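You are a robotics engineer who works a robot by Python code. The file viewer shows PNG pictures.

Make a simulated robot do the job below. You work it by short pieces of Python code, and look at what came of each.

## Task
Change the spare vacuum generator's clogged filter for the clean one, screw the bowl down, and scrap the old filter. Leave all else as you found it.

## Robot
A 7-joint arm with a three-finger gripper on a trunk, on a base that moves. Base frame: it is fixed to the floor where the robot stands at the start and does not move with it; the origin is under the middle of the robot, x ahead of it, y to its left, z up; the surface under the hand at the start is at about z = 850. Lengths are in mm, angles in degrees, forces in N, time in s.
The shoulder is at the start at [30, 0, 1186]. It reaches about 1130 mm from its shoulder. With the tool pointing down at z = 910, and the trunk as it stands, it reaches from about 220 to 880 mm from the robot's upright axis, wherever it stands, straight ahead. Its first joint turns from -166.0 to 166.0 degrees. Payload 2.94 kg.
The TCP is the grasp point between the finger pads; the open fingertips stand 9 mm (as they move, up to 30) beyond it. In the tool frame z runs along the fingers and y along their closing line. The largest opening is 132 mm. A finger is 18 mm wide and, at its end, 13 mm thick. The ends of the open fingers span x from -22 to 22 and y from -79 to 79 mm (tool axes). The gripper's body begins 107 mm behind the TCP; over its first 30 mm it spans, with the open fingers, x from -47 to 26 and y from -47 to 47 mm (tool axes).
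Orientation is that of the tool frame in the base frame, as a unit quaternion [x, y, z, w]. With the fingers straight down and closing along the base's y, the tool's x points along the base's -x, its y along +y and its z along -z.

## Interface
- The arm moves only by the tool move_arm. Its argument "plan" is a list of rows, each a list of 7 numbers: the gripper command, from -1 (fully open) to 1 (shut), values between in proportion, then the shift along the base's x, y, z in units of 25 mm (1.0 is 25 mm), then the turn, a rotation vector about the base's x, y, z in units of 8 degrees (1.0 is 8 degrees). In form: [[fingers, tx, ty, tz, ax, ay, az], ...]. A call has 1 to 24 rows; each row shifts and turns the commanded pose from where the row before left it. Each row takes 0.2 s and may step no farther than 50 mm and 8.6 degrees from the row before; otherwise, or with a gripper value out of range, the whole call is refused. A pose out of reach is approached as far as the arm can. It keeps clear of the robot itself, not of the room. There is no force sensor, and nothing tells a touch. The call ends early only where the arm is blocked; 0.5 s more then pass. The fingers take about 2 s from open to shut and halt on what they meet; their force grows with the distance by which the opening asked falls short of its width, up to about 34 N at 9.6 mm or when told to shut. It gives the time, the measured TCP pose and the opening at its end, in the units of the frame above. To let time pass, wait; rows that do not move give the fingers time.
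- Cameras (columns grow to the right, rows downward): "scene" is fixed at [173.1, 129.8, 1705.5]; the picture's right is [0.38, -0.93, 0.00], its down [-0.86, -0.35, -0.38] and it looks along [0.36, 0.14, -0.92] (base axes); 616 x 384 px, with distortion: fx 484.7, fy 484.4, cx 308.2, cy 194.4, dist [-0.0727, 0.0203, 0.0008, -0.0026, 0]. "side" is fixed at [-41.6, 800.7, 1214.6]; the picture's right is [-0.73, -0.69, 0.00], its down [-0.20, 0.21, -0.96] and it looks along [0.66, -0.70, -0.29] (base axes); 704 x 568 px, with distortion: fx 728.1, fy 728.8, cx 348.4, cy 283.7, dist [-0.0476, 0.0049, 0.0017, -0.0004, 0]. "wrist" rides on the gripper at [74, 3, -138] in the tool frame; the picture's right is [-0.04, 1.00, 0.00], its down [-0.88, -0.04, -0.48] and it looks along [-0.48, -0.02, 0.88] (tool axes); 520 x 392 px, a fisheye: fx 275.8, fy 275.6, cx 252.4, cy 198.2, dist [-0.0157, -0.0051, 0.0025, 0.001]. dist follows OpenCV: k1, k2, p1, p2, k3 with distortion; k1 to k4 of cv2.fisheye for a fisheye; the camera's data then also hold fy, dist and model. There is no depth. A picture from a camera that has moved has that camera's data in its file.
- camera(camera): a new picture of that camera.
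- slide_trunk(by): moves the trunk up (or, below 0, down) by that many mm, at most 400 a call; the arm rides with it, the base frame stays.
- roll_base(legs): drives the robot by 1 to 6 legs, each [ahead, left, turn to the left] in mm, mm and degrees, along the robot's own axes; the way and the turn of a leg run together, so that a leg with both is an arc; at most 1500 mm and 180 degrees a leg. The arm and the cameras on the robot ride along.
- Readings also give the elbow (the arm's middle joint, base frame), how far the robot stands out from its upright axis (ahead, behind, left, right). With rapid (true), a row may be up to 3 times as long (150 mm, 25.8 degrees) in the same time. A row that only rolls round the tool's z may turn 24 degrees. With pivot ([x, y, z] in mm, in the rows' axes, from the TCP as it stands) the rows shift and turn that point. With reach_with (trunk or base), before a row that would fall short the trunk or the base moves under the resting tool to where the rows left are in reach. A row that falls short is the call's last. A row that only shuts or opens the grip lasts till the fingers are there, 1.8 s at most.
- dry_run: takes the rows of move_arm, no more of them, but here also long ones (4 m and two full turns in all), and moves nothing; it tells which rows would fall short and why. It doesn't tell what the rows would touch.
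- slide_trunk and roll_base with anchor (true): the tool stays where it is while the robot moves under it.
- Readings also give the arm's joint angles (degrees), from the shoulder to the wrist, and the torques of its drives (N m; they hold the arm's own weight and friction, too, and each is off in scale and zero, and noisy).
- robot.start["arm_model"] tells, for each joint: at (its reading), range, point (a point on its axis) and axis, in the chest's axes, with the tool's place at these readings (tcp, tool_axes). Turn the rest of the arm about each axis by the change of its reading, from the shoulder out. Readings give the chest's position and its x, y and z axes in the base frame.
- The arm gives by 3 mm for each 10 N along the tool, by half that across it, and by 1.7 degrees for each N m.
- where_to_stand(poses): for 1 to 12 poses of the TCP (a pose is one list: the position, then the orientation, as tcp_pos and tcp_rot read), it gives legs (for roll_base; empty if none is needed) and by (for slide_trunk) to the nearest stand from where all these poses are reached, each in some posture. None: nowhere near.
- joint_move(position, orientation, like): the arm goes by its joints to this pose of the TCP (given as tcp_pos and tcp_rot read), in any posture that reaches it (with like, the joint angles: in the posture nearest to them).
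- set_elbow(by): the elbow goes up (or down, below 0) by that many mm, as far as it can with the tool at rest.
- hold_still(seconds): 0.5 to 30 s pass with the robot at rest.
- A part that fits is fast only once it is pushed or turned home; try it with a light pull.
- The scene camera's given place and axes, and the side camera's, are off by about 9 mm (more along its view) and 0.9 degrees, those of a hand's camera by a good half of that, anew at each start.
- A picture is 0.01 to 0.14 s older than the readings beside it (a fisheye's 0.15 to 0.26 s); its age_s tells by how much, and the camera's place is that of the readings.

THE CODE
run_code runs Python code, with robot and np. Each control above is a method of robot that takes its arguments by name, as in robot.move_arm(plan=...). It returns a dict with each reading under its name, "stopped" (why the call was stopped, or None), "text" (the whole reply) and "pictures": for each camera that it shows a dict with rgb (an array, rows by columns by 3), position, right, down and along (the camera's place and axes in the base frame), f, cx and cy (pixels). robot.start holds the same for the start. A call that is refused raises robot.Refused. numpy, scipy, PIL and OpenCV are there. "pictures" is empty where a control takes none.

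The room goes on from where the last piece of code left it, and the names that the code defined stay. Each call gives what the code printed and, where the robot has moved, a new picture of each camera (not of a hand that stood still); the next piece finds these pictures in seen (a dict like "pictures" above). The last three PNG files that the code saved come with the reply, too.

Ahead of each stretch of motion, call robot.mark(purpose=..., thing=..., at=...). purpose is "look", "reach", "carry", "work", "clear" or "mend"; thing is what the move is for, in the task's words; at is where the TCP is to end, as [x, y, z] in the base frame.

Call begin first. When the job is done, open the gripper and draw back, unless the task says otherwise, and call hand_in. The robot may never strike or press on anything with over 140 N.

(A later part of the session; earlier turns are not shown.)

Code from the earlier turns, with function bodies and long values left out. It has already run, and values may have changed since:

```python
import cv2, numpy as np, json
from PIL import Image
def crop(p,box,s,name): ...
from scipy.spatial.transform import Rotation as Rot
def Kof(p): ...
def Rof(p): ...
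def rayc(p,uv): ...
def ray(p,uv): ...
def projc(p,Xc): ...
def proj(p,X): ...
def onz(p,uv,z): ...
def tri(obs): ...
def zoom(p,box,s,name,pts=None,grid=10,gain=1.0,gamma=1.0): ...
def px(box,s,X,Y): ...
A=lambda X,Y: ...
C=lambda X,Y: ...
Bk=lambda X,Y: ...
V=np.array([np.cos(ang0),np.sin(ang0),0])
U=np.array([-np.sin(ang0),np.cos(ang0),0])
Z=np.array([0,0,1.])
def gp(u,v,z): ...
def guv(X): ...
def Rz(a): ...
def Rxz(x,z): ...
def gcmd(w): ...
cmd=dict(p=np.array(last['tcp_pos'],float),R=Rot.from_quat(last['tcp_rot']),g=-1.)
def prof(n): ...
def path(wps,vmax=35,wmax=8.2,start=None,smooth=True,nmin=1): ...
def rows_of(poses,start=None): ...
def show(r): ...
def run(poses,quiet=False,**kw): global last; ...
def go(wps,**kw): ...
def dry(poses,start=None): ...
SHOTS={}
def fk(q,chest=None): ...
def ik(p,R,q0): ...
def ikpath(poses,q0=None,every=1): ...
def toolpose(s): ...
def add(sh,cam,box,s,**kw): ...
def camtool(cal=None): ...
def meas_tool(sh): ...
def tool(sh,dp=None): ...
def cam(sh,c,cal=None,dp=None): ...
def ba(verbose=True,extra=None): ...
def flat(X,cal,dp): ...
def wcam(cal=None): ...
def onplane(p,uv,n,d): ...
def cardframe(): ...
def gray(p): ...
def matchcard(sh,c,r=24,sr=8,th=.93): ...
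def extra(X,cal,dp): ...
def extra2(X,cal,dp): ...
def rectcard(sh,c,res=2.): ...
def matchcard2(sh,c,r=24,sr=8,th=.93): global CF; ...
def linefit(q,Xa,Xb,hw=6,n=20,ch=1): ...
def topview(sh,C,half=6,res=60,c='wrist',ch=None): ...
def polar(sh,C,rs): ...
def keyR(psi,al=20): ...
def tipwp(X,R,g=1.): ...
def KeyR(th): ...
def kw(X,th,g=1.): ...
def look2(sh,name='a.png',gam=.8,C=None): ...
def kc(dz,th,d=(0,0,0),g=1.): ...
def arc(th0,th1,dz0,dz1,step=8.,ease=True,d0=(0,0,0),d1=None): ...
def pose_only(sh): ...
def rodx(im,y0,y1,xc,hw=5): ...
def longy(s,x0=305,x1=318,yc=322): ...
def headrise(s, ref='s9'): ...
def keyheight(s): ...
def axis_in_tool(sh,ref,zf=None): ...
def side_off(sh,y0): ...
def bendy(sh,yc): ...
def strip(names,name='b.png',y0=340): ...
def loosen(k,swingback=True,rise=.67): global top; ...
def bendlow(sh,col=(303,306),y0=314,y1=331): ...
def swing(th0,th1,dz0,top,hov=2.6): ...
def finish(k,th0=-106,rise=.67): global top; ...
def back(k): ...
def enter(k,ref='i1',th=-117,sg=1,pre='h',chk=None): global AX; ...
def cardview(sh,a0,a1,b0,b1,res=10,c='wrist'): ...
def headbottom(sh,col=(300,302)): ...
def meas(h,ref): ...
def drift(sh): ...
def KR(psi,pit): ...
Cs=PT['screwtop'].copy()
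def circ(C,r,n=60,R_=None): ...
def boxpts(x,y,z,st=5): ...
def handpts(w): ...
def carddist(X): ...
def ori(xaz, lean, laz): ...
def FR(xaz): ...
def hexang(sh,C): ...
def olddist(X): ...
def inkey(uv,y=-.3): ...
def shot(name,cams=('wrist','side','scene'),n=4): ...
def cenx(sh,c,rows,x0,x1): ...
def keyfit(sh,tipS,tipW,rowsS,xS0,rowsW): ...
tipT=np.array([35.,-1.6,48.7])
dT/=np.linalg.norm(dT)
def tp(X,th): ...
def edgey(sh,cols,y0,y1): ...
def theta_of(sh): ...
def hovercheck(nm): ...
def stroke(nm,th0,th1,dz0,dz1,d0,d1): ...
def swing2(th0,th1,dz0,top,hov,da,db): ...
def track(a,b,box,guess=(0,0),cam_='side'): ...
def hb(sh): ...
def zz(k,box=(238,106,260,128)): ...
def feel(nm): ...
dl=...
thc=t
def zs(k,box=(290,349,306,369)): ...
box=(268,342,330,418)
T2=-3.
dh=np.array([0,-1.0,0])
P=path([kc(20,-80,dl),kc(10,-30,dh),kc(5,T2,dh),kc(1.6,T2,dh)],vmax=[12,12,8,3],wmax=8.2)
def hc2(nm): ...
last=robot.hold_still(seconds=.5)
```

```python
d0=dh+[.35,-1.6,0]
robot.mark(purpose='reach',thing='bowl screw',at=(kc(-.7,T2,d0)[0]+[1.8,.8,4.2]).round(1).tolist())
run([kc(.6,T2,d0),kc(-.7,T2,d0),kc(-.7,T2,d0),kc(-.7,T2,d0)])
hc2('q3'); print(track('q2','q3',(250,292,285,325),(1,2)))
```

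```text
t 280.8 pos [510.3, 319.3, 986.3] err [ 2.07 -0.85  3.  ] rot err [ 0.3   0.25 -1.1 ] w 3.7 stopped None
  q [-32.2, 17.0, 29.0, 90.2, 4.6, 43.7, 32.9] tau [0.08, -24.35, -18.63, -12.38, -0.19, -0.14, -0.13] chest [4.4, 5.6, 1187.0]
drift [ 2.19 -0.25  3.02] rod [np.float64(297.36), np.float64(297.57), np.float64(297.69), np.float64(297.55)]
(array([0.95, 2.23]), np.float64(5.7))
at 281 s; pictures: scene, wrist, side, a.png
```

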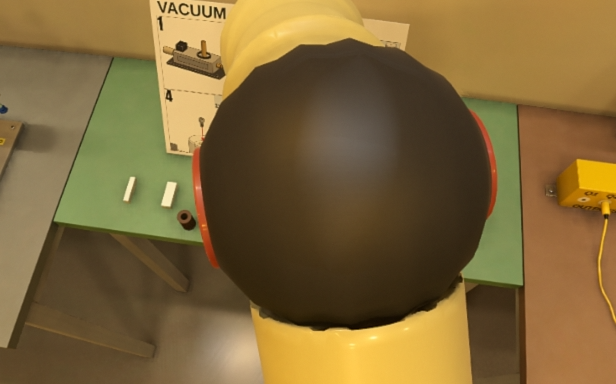

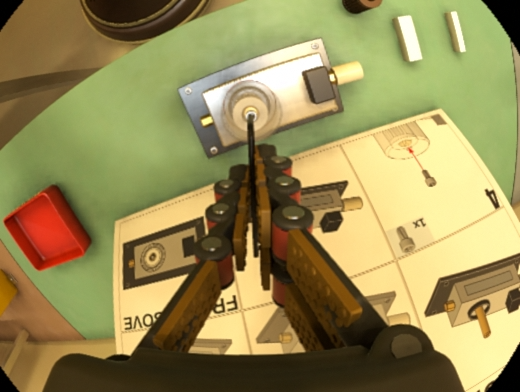

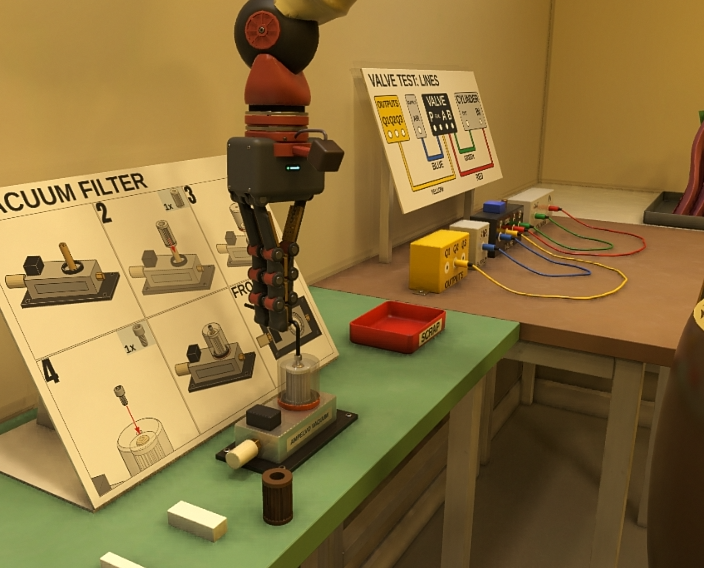

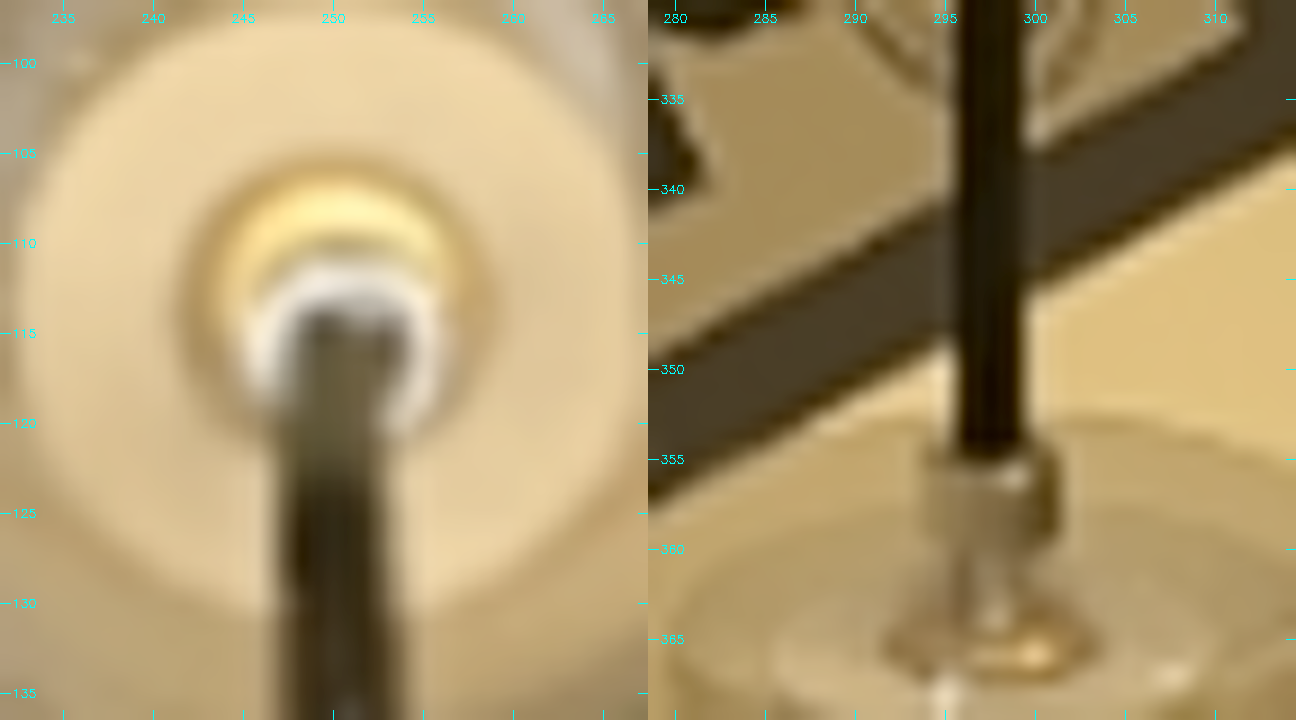

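```python
d0=d0+[0,.35,0]
robot.mark(purpose='work',thing='bowl screw',at=(kc(-3.4,T2,d0)[0]+[2,0,3.2]).round(1).tolist())
run([kc(-1.5,T2,d0),kc(-2.5,T2,d0),kc(-3.4,T2,d0),kc(-3.4,T2,d0)])
hc2('q4'); print(track('q3','q4',(250,292,285,325),(0,2)),track('q3','q4',(232,140,320,200),(0,2)),track('q3','q4',(246,124,255,142),(0,0),'wrist'),track('q3','q4',(250,245,259,260),(0,0),'wrist'))
Image.fromarray(np.hstack([zoom(SHOTS[k]['side'],(240,290,312,365),9,None,grid=10,gamma=.7) for k in ('q3','q4')])).save('b.png')
```

```text
t 281.7 pos [508.9, 319.8, 984.0] err [ 0.67 -0.7   3.4 ] rot err [ 0.19  0.25 -0.98] w 3.7 stopped None
  q [-32.3, 17.0, 29.1, 90.3, 4.5, 43.4, 33.0] tau [-0.44, -24.31, -18.19, -11.71, 0.09, 0.2, 0.01] chest [5.7, 5.2, 1187.0]
drift [ 1.84 -0.22  3.29] rod [np.float64(297.32), np.float64(297.68), np.float64(297.66), np.float64(297.5)]
(array([-0.01,  2.05]), np.float64(5.5)) (array([0.07, 2.33]), np.float64(3.2)) (array([0.01, 0.19]), np.float64(2.2)) (array([ 0.01, -0.  ]), np.float64(0.6))
at 282 s; pictures: scene, wrist, side, a.png, b.png
```

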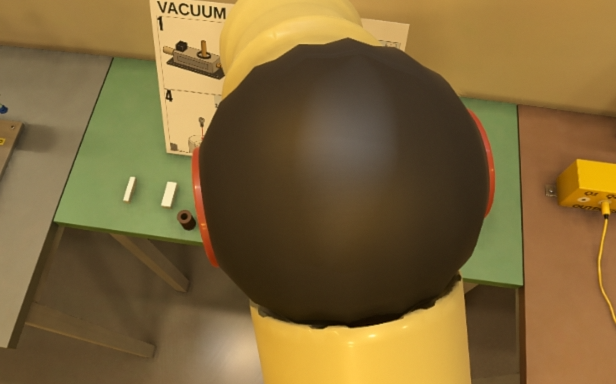

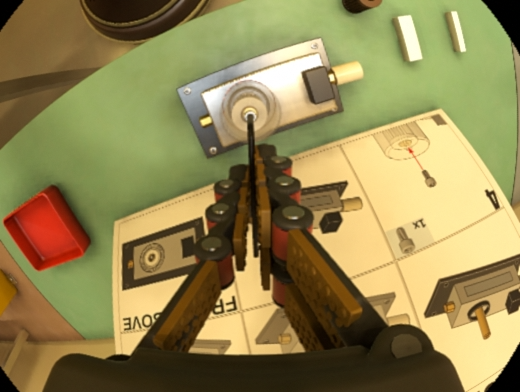

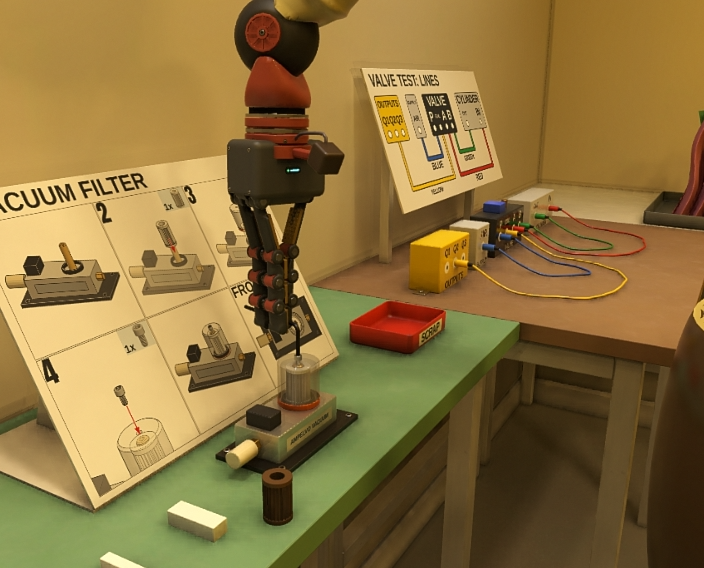

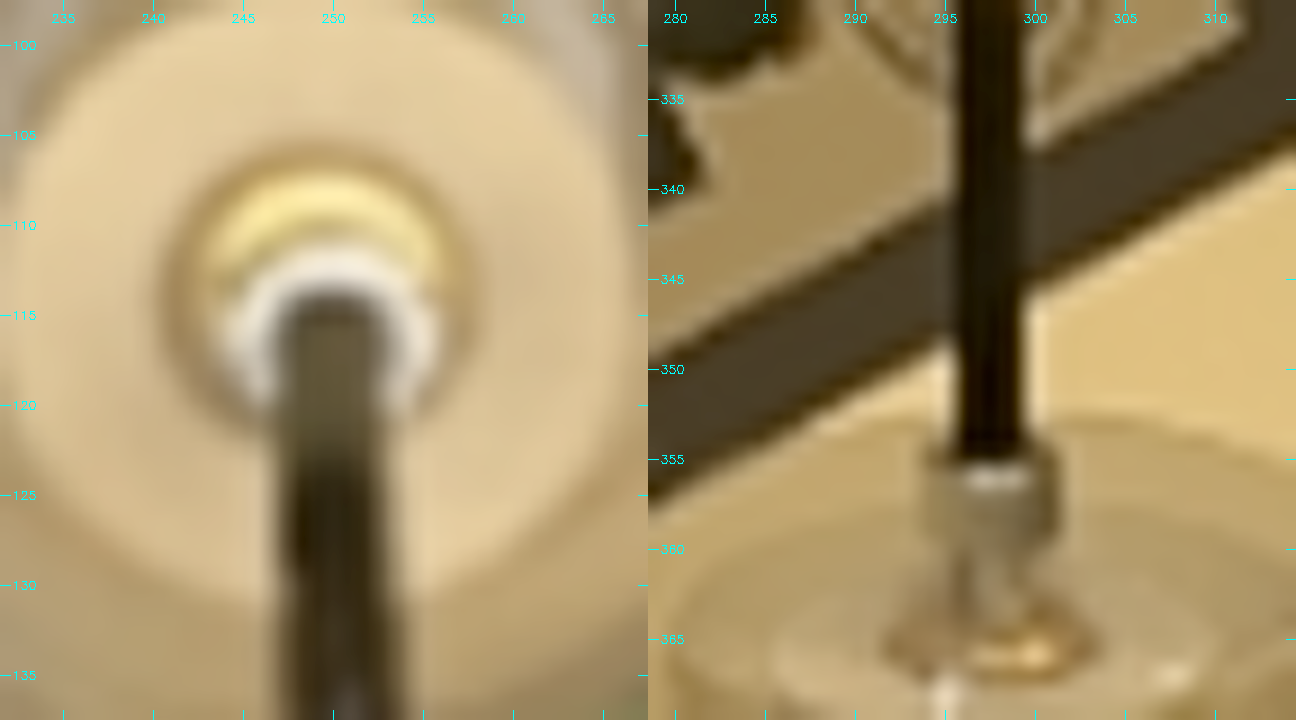

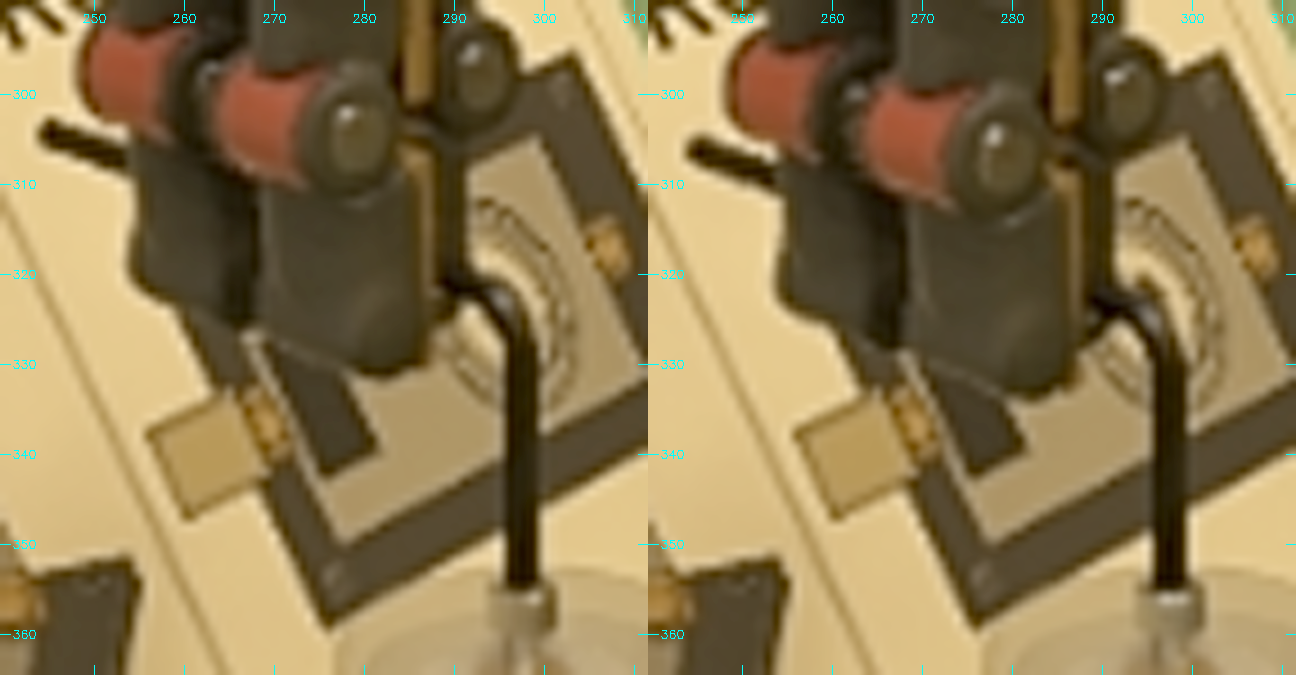

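```python
def feel2(nm):
    shot(nm,cams=('wrist','side'),n=4); g=gray(SHOTS[nm]['wrist']).astype(float)
    b=rodx(g,124,132,250,6)[0]; f1=track('q4',nm,(266,155,290,190),(0,0),'wrist')[0]; f2=track('q4',nm,(218,180,240,215),(0,0),'wrist')[0]
    try: e=rodx(g,250,254,255,4)[0]
    except Exception: e=np.nan
    rz=drift(nm)[1].as_rotvec(degrees=True)[2]; tau=last['joint torques']; gs=gray(SHOTS[nm]['side']).astype(float); gs=gs/gs[347:351,304:310].mean()*200
    print(nm,'th',thc,'end',round(e,2),'bend',round(b,2),'fing',f1,f2,'rz',round(rz,2),'tau',tau[4:],'w',last['grip_width'],gs[354:362,294].round(0))
    return tau[6]>.42 or abs(f1[0])>.7 or abs(f2[0])>.7 or last['grip_width']>4.6
thc=T2; feel2('q4b')
robot.mark(purpose='work',thing='bowl screw',at=(kc(-3.9,-60,d0)[0]+[2,0,3.2]).round(1).tolist())
for i,tt in enumerate([[-11,-19],[-27],[-35],[-43],[-51],[-59]]):
    r=run([kc(-3.8-.003*(T2-t),t,d0+np.array([-.3,.6,0])*min(1,(T2-t)/50)) for t in tt],quiet=True); thc=tt[-1]
    if feel2('qf%d'%i) or r['stopped']: break
look2('qf%d'%i,C=Cs)
zoom(SHOTS['qf%d'%i]['wrist'],(205,90,305,270),5,'c.png',grid=10,gamma=.75)
```

```text
q4b th -3.0 end 255.36 bend 250.04 fing [ 0. -0.] [-0. -0.] rz -0.93 tau [0.09, 0.2, 0.01] w 3.7 [137. 112. 133. 133. 130. 132. 147. 140.]
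qf0 th -19 end 255.43 bend 249.81 fing [-0.07 -0.  ] [-0.26  0.03] rz -0.21 tau [-0.45, -0.16, 0.13] w 3.7 [137. 113. 135. 135. 133. 135. 148. 142.]
qf1 th -27 end 255.32 bend 249.74 fing [-0.02  0.01] [-0.28  0.01] rz -0.34 tau [-0.33, 0.15, 0.09] w 3.9 [135. 112. 132. 133. 130. 132. 147. 138.]
qf2 th -35 end 255.15 bend 249.74 fing [-0.13 -0.  ] [-0.45  0.09] rz -0.31 tau [-0.01, 0.21, 0.27] w 3.9 [135. 111. 131. 132. 127. 131. 149. 136.]
qf3 th -43 end 255.53 bend 249.57 fing [-0.11 -0.01] [-0.35  0.05] rz 0.03 tau [-0.05, 0.63, 0.38] w 3.9 [134. 109. 129. 130. 127. 129. 146. 134.]
qf4 th -51 end 255.99 bend 249.39 fing [-0.1  -0.05] [-0.34 -0.05] rz 0.17 tau [-0.02, 0.22, 0.51] w 3.9 [133. 105. 126. 128. 124. 127. 145. 133.]
at 285 s; pictures: scene, wrist, side, a.png, c.png
```

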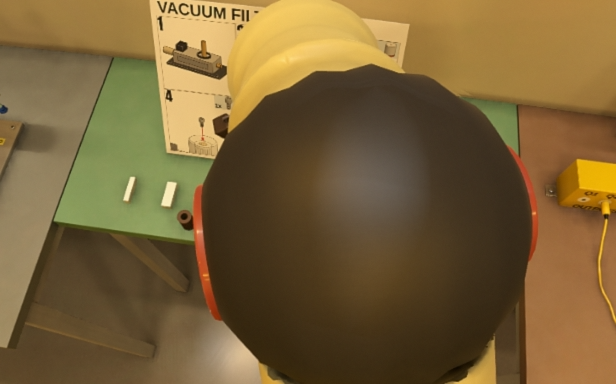

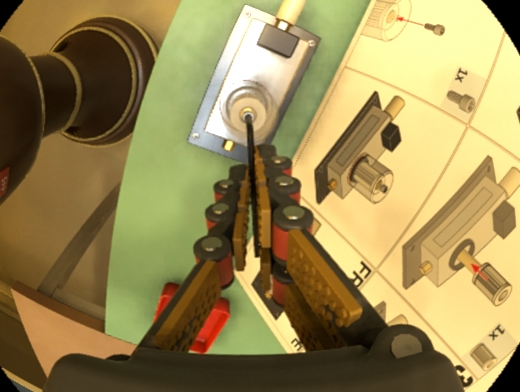

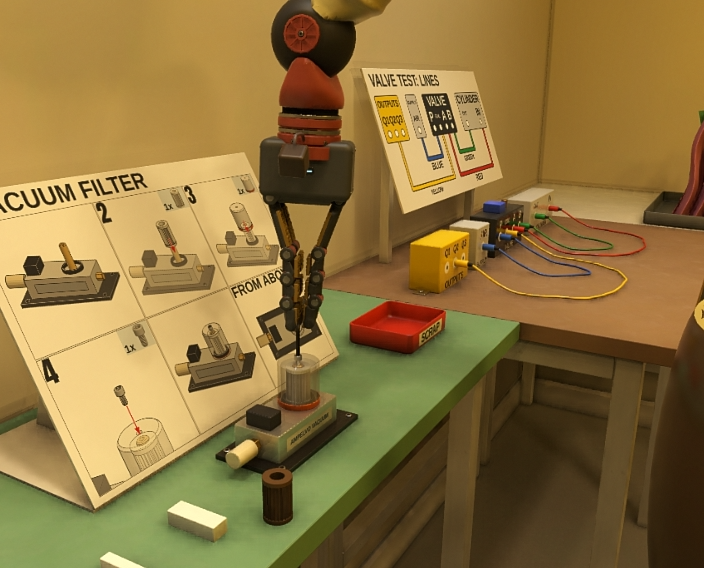

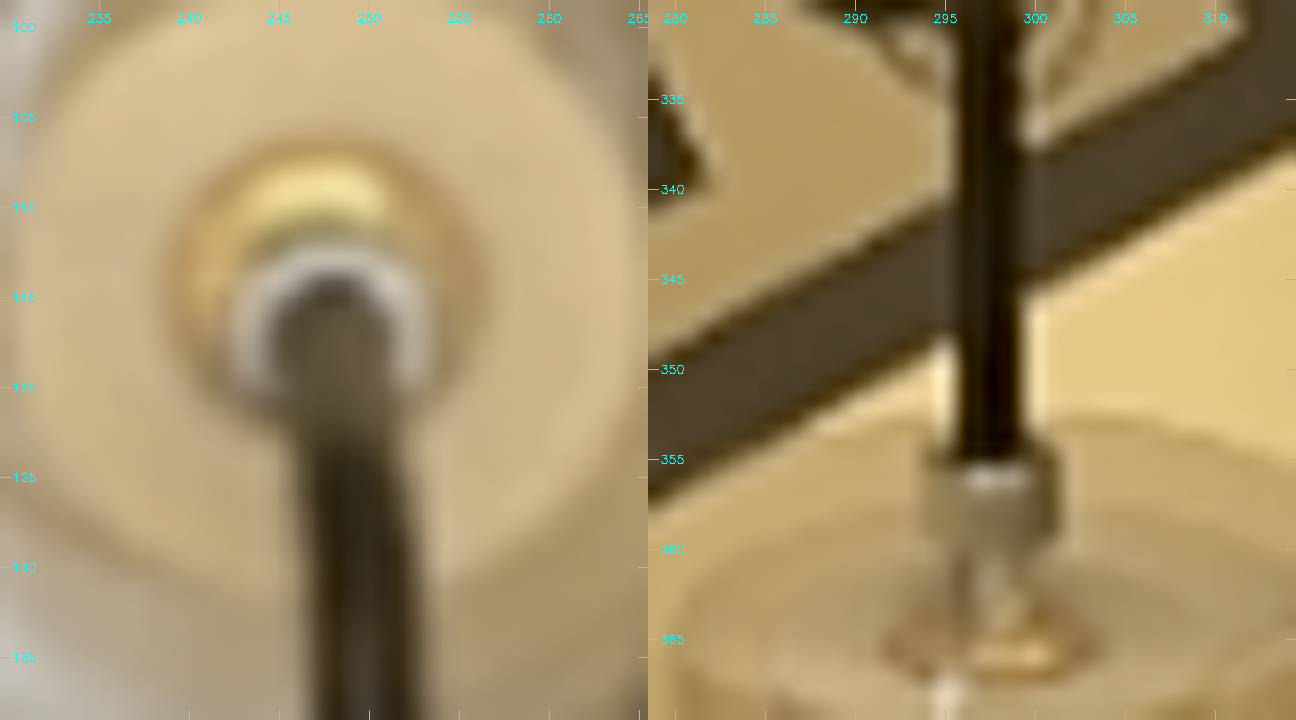

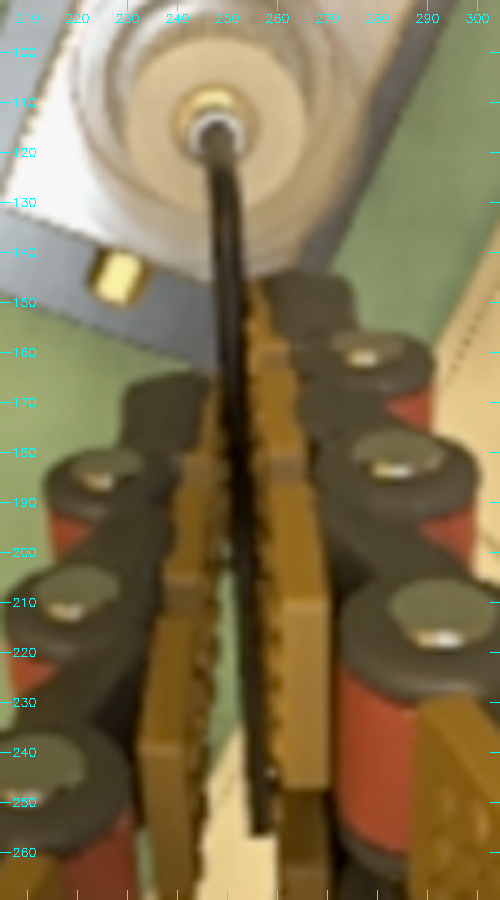

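```python
dzq=-3.8-.003*48; dq=d0+np.array([-.3,.6,0])*.96
Rt=Rxz([1,0,0],dT)
def Rput(al,th=None):
    a=np.radians(al); R=Rxz(-U,np.cos(a)*V-np.sin(a)*Z)*Rt.inv()
    if th is not None: R=Rot.from_rotvec(Z*np.radians(th-np.degrees(np.arctan2(U[1],U[0]))))*R
    return R
LS=31.5; cT=tipT-LS*dT; print('corner',cT)
DR=np.array([1.6,0,3.3])
def corner(u,v,z,R,g=1.): return (gp(u,v,z)-DR-R.apply(cT),R,g)
def tipat(u,v,z,R,g=1.): return (gp(u,v,z)-DR-R.apply(tipT),R,g)
AL=62.; uK=182.
up=[kc(dzq+.2,-48,dq),kc(dzq+2,-47,dq),kc(dzq+7,-45,dq)]
st=up[-1]
wps=[kc(14,-35,dq),tipat(30,0,958,Rput(88,0)),tipat(90,0,950,Rput(80,45)),tipat(150,1,915,Rput(68,88)),tipat(uK-3,1,886,Rput(AL)),tipat(uK,1,872,Rput(AL))]
P=path(wps,start=st,vmax=[14,30,30,30,20,8],wmax=8.2); print(len(P))
H=handpts(4); Kp=np.array([cT+np.array([-80,0,-2])*t for t in np.linspace(0,1,9)]+[tipT])
print('card',min(carddist(p_+DR+R_.apply(np.vstack([H,Kp]))) for p_,R_,g_ in P),'old',min(olddist(p_+DR+R_.apply(np.vstack([H,Kp]))) for p_,R_,g_ in P))
for p_,R_,g_ in P[::2]: print(guv(p_+DR+R_.apply(tipT)).round(0),end=' ')
fin=corner(uK,-33,868,Rput(AL))
print(); print(ikpath(up+P+[fin])[::3].round(0)); print(guv(fin[0]+DR), (fin[0]+DR+fin[1].apply(H))[:,2].min())
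r=dry([up[-1]]+[w for w in wps]+[fin])
```

```text
corner [35.85 -0.34 17.24]
23
card 58.38723867607342 old 51.759596144092505
[ -9.  -0. 946.] [ -2.  -1. 954.] [ 16.  -1. 956.] [ 34.  -1. 957.] [ 54.  -3. 954.] [ 75.  -2. 951.] [ 96.  -1. 946.] [115.  -1. 933.] [138.   0. 920.] [163.   1. 901.] [180.   1. 880.] [182.   1. 872.] 
[[-31.  14.  31.  95.   3.  39.  77.]
 [-31.  14.  30.  94.   3.  40.  71.]
 [-34.  16.  28.  91.   3.  44.  53.]
 [-38.  20.  27.  86.   1.  48.  35.]
 [-44.  23.  26.  83.  -5.  51.  21.]
 [-50.  26.  25.  81. -12.  50.   8.]
 [-57.  25.  28.  83. -23.  43.   1.]
 [-62.  23.  32.  86. -38.  33.  -2.]
 [-64.  23.  37.  85. -49.  28.   3.]]
[218.3  -40.33 882.52] 846.2307458346852
every row is in reach
at 285 s; pictures: scene, wrist, side
```

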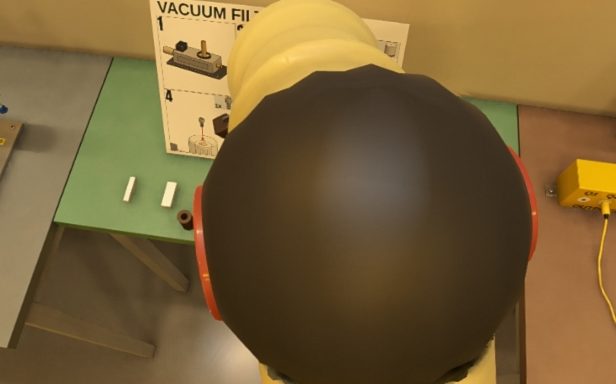

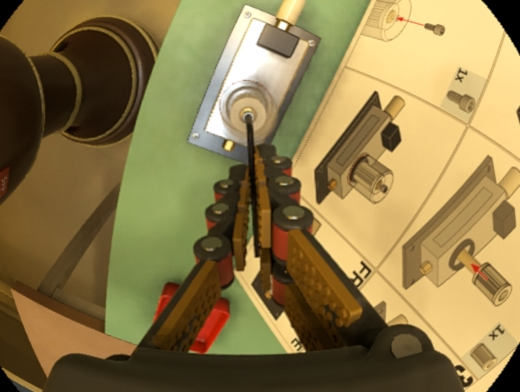

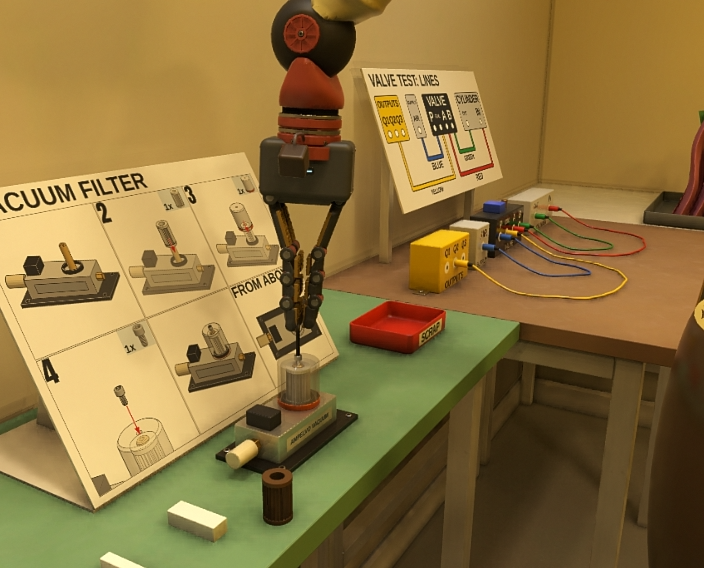

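```python
robot.mark(purpose='carry',thing='hex key',at=(P[-1][0]+DR).round(1).tolist())
run(up,quiet=True); run(P+[P[-1]])
s=shot('r1',n=6)
p,R=tool('r1'); print('tip',guv(p+R.apply(tipT)),'corner',guv(p+R.apply(cT)),'drift',drift('r1')[0],drift('r1')[1].as_rotvec(degrees=True))
r1c=[gp(u,v,864) for u in (170,187.5) for v in (-43,6)]; r2c=[gp(u,v,864) for u in (251.5,261.5) for v in (-43,6)]
pts=np.array(r1c+r2c+[p+R.apply(tipT),p+R.apply(cT),p+R.apply(cT+np.array([-80,0,-2.2]))])
zoom(s['side'],(80,430,260,568),6,'a.png',pts=proj(cam('r1','side'),pts),grid=20,gamma=.8)
zoom(s['wrist'],(190,80,340,290),5,'b.png',pts=proj(cam('r1','wrist'),pts),grid=20,gamma=.8)
print(headbottom('r1'))
```

```text
t 291.2 pos [397.5, 537.5, 915.7] err [ 2.48 -1.12  4.66] rot err [ 0.13  0.31 -0.69] w 3.6 stopped None
  q [-63.9, 22.1, 36.9, 85.8, -48.5, 27.5, 3.1] tau [-0.23, -26.28, -19.9, -11.57, -0.64, 0.03, -0.11] chest [3.5, 7.2, 1187.7]
tip [181.16   0.71 872.45] corner [181.25 -13.98 900.31] drift [ 2.09 -0.61  3.96] [ 0.15  0.24 -0.74]
[193, 191, 193, 196, 192, 156, 124, 105, 97, 76, 75, 79, 107]
at 291 s; pictures: scene, wrist, side, a.png, b.png
```

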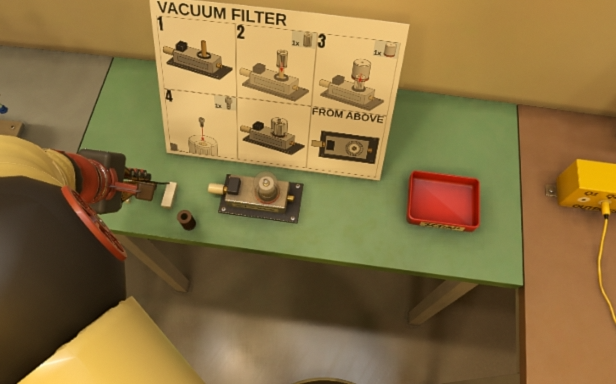

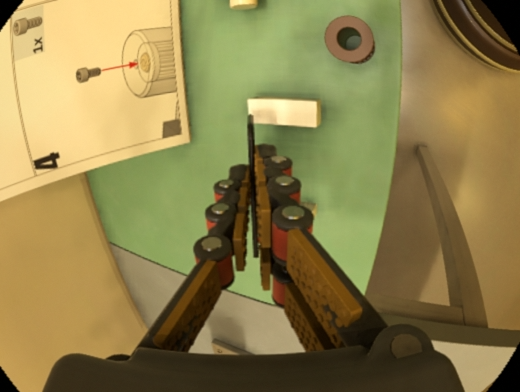

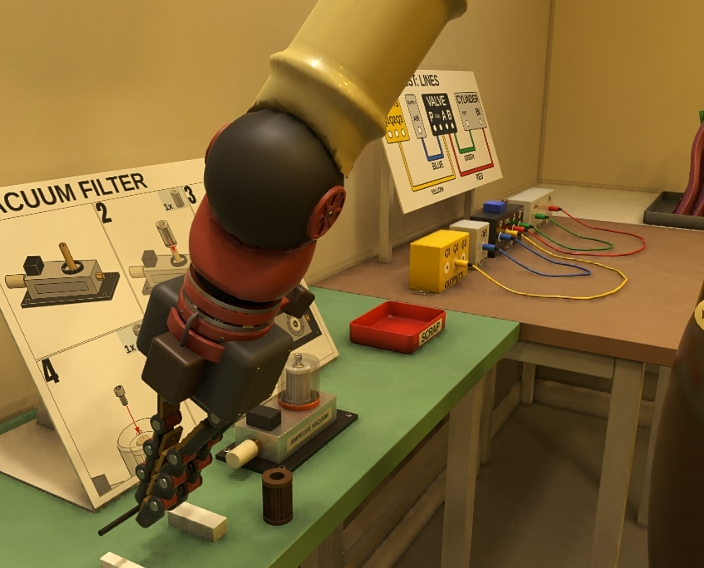

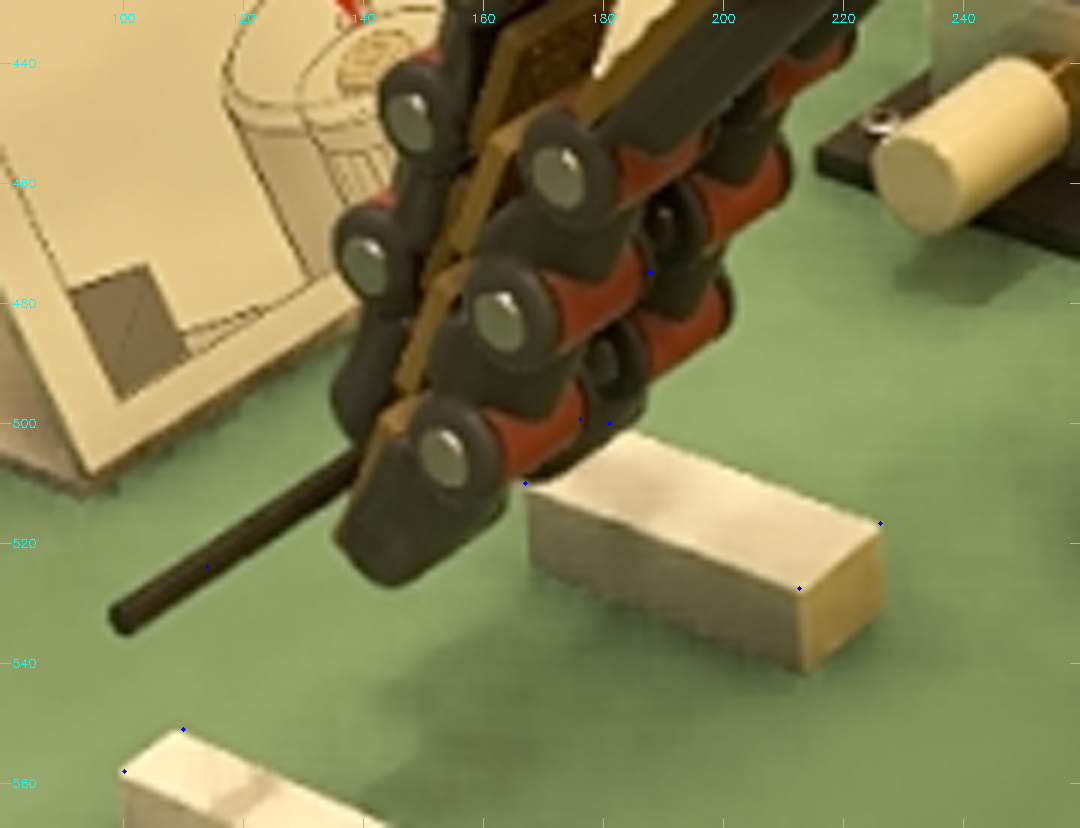

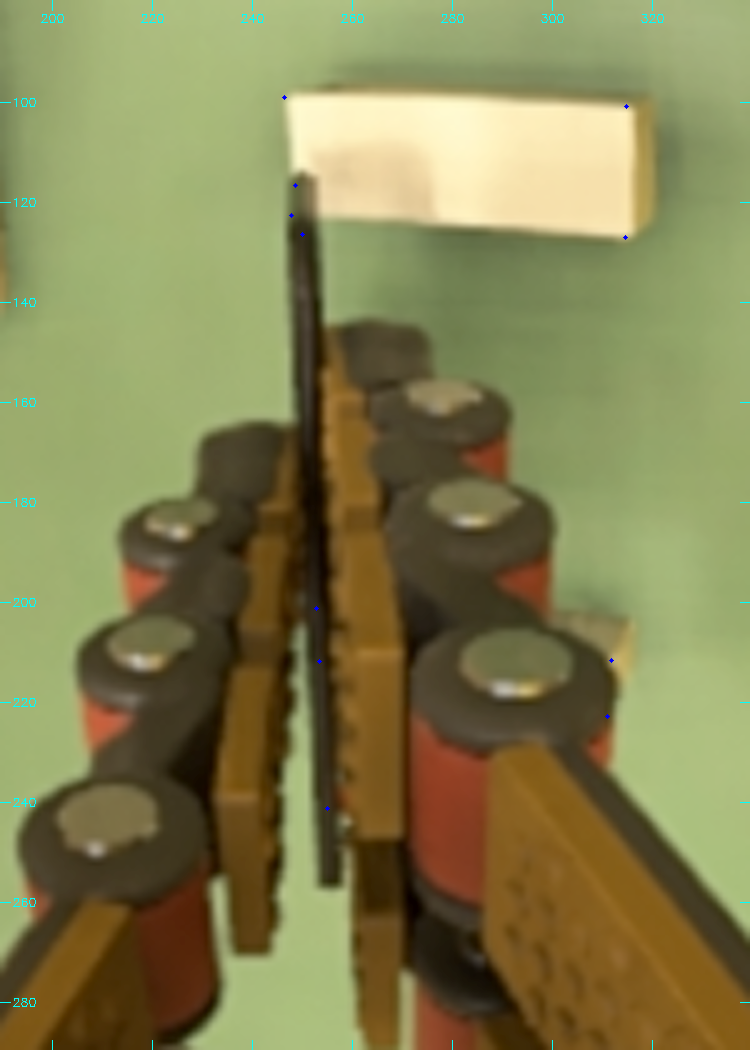

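```python
cw,cs_=cam('r1','wrist'),cam('r1','side')
for uv in [(316.2,203.5),(301,202),(316.5,100.3),(316,127.3),(246.8,98.3),(248,122.5)]: print(uv,guv(onz(cw,uv,864)))
for uv in [(110,551.2),(100.5,558.2),(167.5,511),(183.5,501),(226.5,517.5),(213,528)]: print(uv,guv(onz(cs_,uv,864)))
p,R=tool('r1')
for uv in [(135,519.5),(138,523.5),(142,526.8),(146,527),(150,525)]:
    o,d=ray(cs_,uv); n=R.apply([1,0,0]); t=((p+R.apply([-21,0,0])-o)@n)/(d@n); X=o+t*d; print(uv,R.inv().apply(X-p).round(1),(X[2]-p[2]).round(1))
o,d=ray(cs_,(100,532.7)); n=R.apply([0,1,0]); t=((p-o)@n)/(d@n); X=o+t*d; print('end',R.inv().apply(X-p),guv(X))
Image.fromarray(np.hstack([zoom(SHOTS[k]['scene'],(112,165,202,235),7,None,pts=proj(cam('r1','scene'),np.array(r1c+r2c)),grid=10) for k in ('s0','r1')])).save('a.png')
```

```text
(316.2, 203.5) [244.09 -46.1  864.  ]
(301, 202) [244.97 -34.4  864.  ]
(316.5, 100.3) [169.69 -44.2  864.  ]
(316, 127.3) [187.76 -43.96 864.  ]
(246.8, 98.3) [169.6    5.59 864.  ]
(248, 122.5) [187.43   5.82 864.  ]
(110, 551.2) [251.72   5.76 864.  ]
(100.5, 558.2) [261.5   5.6 864. ]
(167.5, 511) [188.42   4.58 864.  ]
(183.5, 501) [170.15   2.98 864.  ]
(226.5, 517.5) [170.86 -44.04 864.  ]
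(213, 528) [187.95 -43.64 864.  ]
(135, 519.5) [-21.    1.1  27.3] -25.6
(138, 523.5) [-21.    4.8  28.4] -28.1
(142, 526.8) [-21.    9.1  28. ] -29.6
(146, 527) [-21.   12.4  24.8] -28.1
(150, 525) [-21.   15.1  19.6] -24.6
end [-58.14  -0.    13.33] [275.31 -13.58 901.79]
at 291 s; pictures: a.png
```

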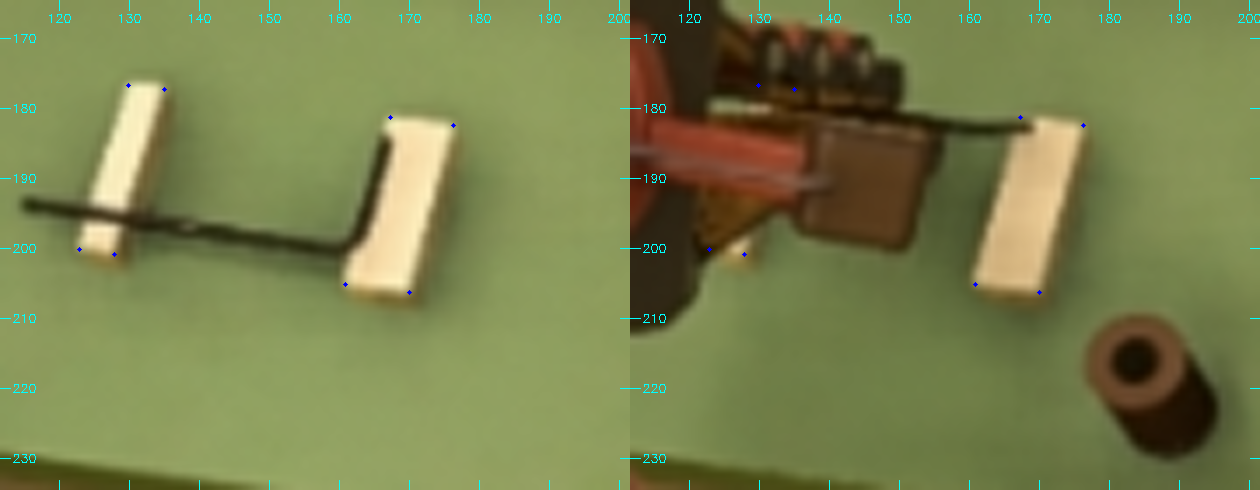

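```python
p,R=tool('r1'); c0=guv(p+R.apply(cT)); Rc=cmd['R']; pc=cmd['p'].copy()
def cpos(u,v,z,g=1.): return (pc+gp(u,v,z)-gp(*c0),Rc,g)
P=[cpos(182,c0[1],c0[2]-3.5),cpos(182.5,c0[1],893.)]
vt=c0[1]+LS*np.cos(np.radians(62))
for b in (55,47,38,29,20,12,7,4.3):
    br=np.radians(b); P.append(cpos(182.5,vt-LS*np.cos(br)-2.6*min(1,(62-b)/35),864+2*np.cos(br)+LS*np.sin(br)))
print([guv(x[0]-pc+gp(*c0)).round(1).tolist() for x in P])
robot.mark(purpose='carry',thing='hex key',at=(P[-1][0]+[2.1,-.6,4]).round(1).tolist())
run(P+[P[-1]])
s=shot('r2',n=6)
p,R=tool('r2'); print('tcp',guv(p),'corner',guv(p+R.apply(cT)),'drift',drift('r2')[0],drift('r2')[1].as_rotvec(degrees=True))
pts=np.array(r1c+r2c+[p+R.apply(cT),p+R.apply(cT+np.array([-93,0,-3.5]))])
zoom(s['side'],(80,450,260,568),6,'a.png',pts=proj(cam('r2','side'),pts),grid=20,gamma=.8)
zoom(s['wrist'],(180,80,340,290),5,'b.png',pts=proj(cam('r2','wrist'),pts),grid=20,gamma=.8)
```

```text
[[182.0, -14.0, 896.8], [182.5, -14.0, 893.0], [182.5, -17.8, 891.0], [182.5, -21.8, 888.4], [182.5, -25.8, 885.0], [182.5, -29.2, 881.0], [182.5, -31.4, 876.7], [182.5, -32.6, 872.5], [182.5, -33.1, 869.8], [182.5, -33.2, 868.4]]
t 293.8 pos [378.0, 536.1, 883.8] err [1.92 1.01 4.72] rot err [ 0.15  0.33 -0.77] w 4.2 stopped None
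  q [-65.6, 22.6, 40.7, 84.5, -53.0, 26.3, 9.8] tau [0.03, -27.15, -19.98, -9.97, -0.55, 0.21, 0.02] chest [3.3, 7.3, 1187.7]
tcp [220.35 -39.98 884.03] corner [184.02 -33.24 869.29] drift [1.76 0.86 4.95] [ 0.23  0.29 -0.85]
at 294 s; pictures: scene, wrist, side, a.png, b.png
```

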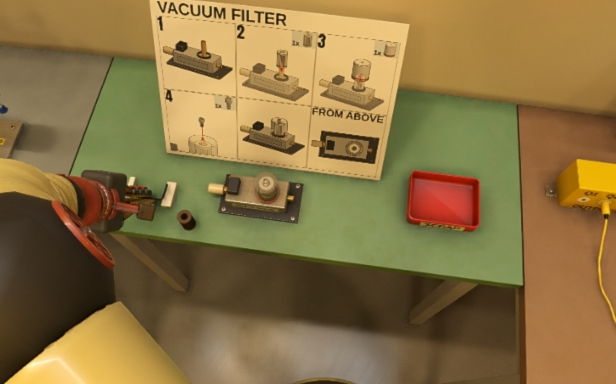

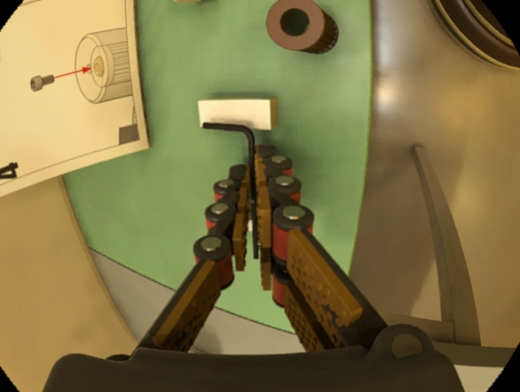

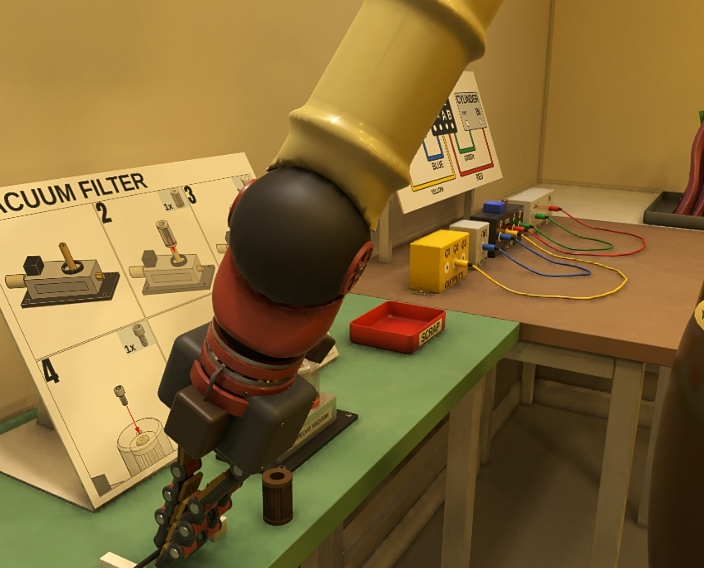

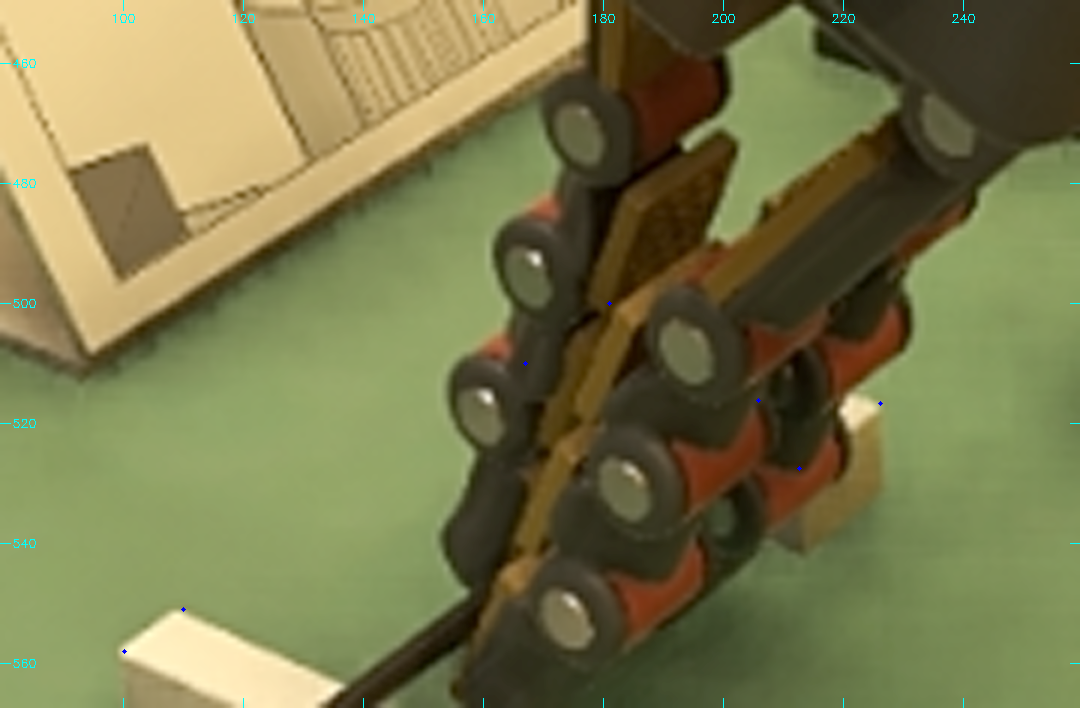

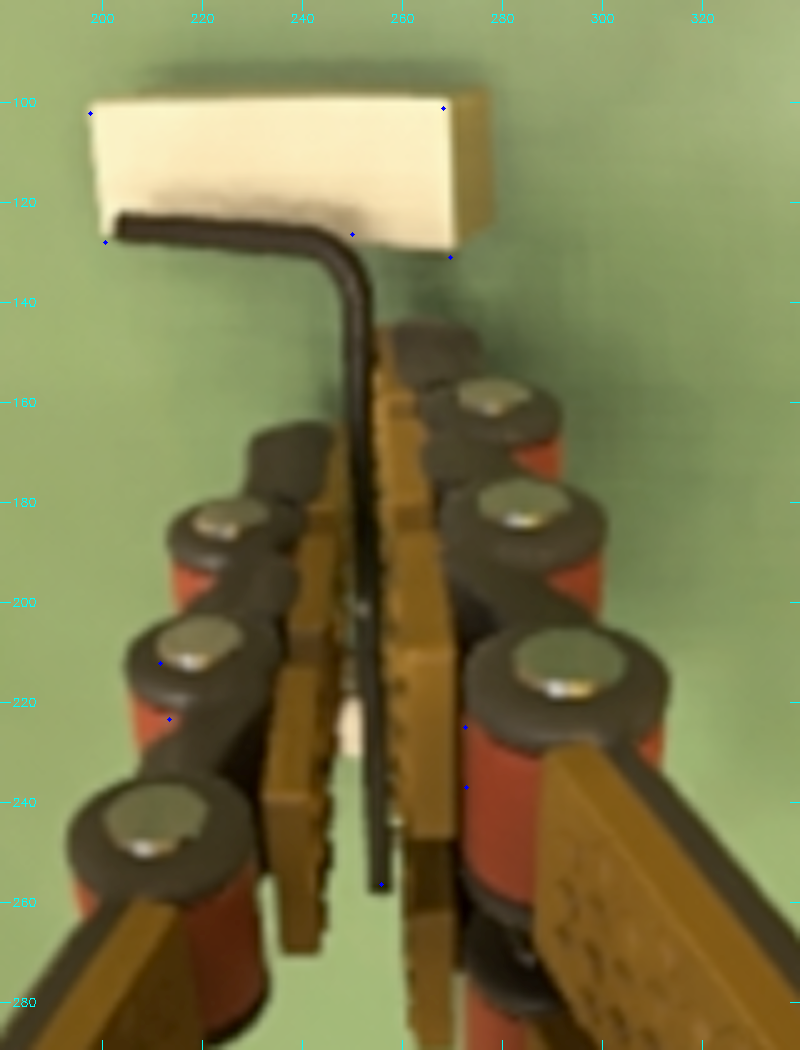

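```python
Rc=cmd['R']; pa=cmd['p']-4.2*U-.8*V-1.3*Z; zt=Rc.apply([0,0,1]); yt=Rc.apply([0,1,0]); g85=gcmd(8.6)
robot.mark(purpose='carry',thing='hex key',at=(pa+[1.8,.5,4.8]).round(1).tolist())
run([(cmd['p']-2.5*U-.4*V,Rc,1.),(pa,Rc,1.),(pa,Rc,1.)],quiet=True)
shot('r3',cams=('wrist',),n=3)
robot.mark(purpose='clear',thing='hex key',at=(pa-20*zt+[1.8,.5,4.8]).round(1).tolist())
run([(pa,Rc,g85),(pa-3*zt+.5*yt,Rc,gcmd(9.5)),(pa-10*zt+1.2*yt,Rc,gcmd(12)),(pa-20*zt+1.5*yt,Rc,gcmd(16))])
s=shot('r4',n=6)
Image.fromarray(np.hstack([zoom(SHOTS[k]['wrist'],(180,80,320,290),4,None,grid=20,gamma=.8) for k in ('r3','r4')])).save('b.png')
zoom(s['side'],(80,450,260,568),6,'a.png',grid=20,gamma=.8)
```

```text
t 295.9 pos [366.9, 530.2, 898.7] err [0.4  1.33 3.56] rot err [ 0.12  0.07 -0.86] w 16.0 stopped None
  q [-66.4, 20.1, 40.7, 86.6, -52.5, 26.9, 9.9] tau [-0.35, -24.88, -18.73, -11.22, -0.52, 0.32, -0.16] chest [3.0, 7.1, 1187.7]
at 296 s; pictures: scene, wrist, side, b.png, a.png
```

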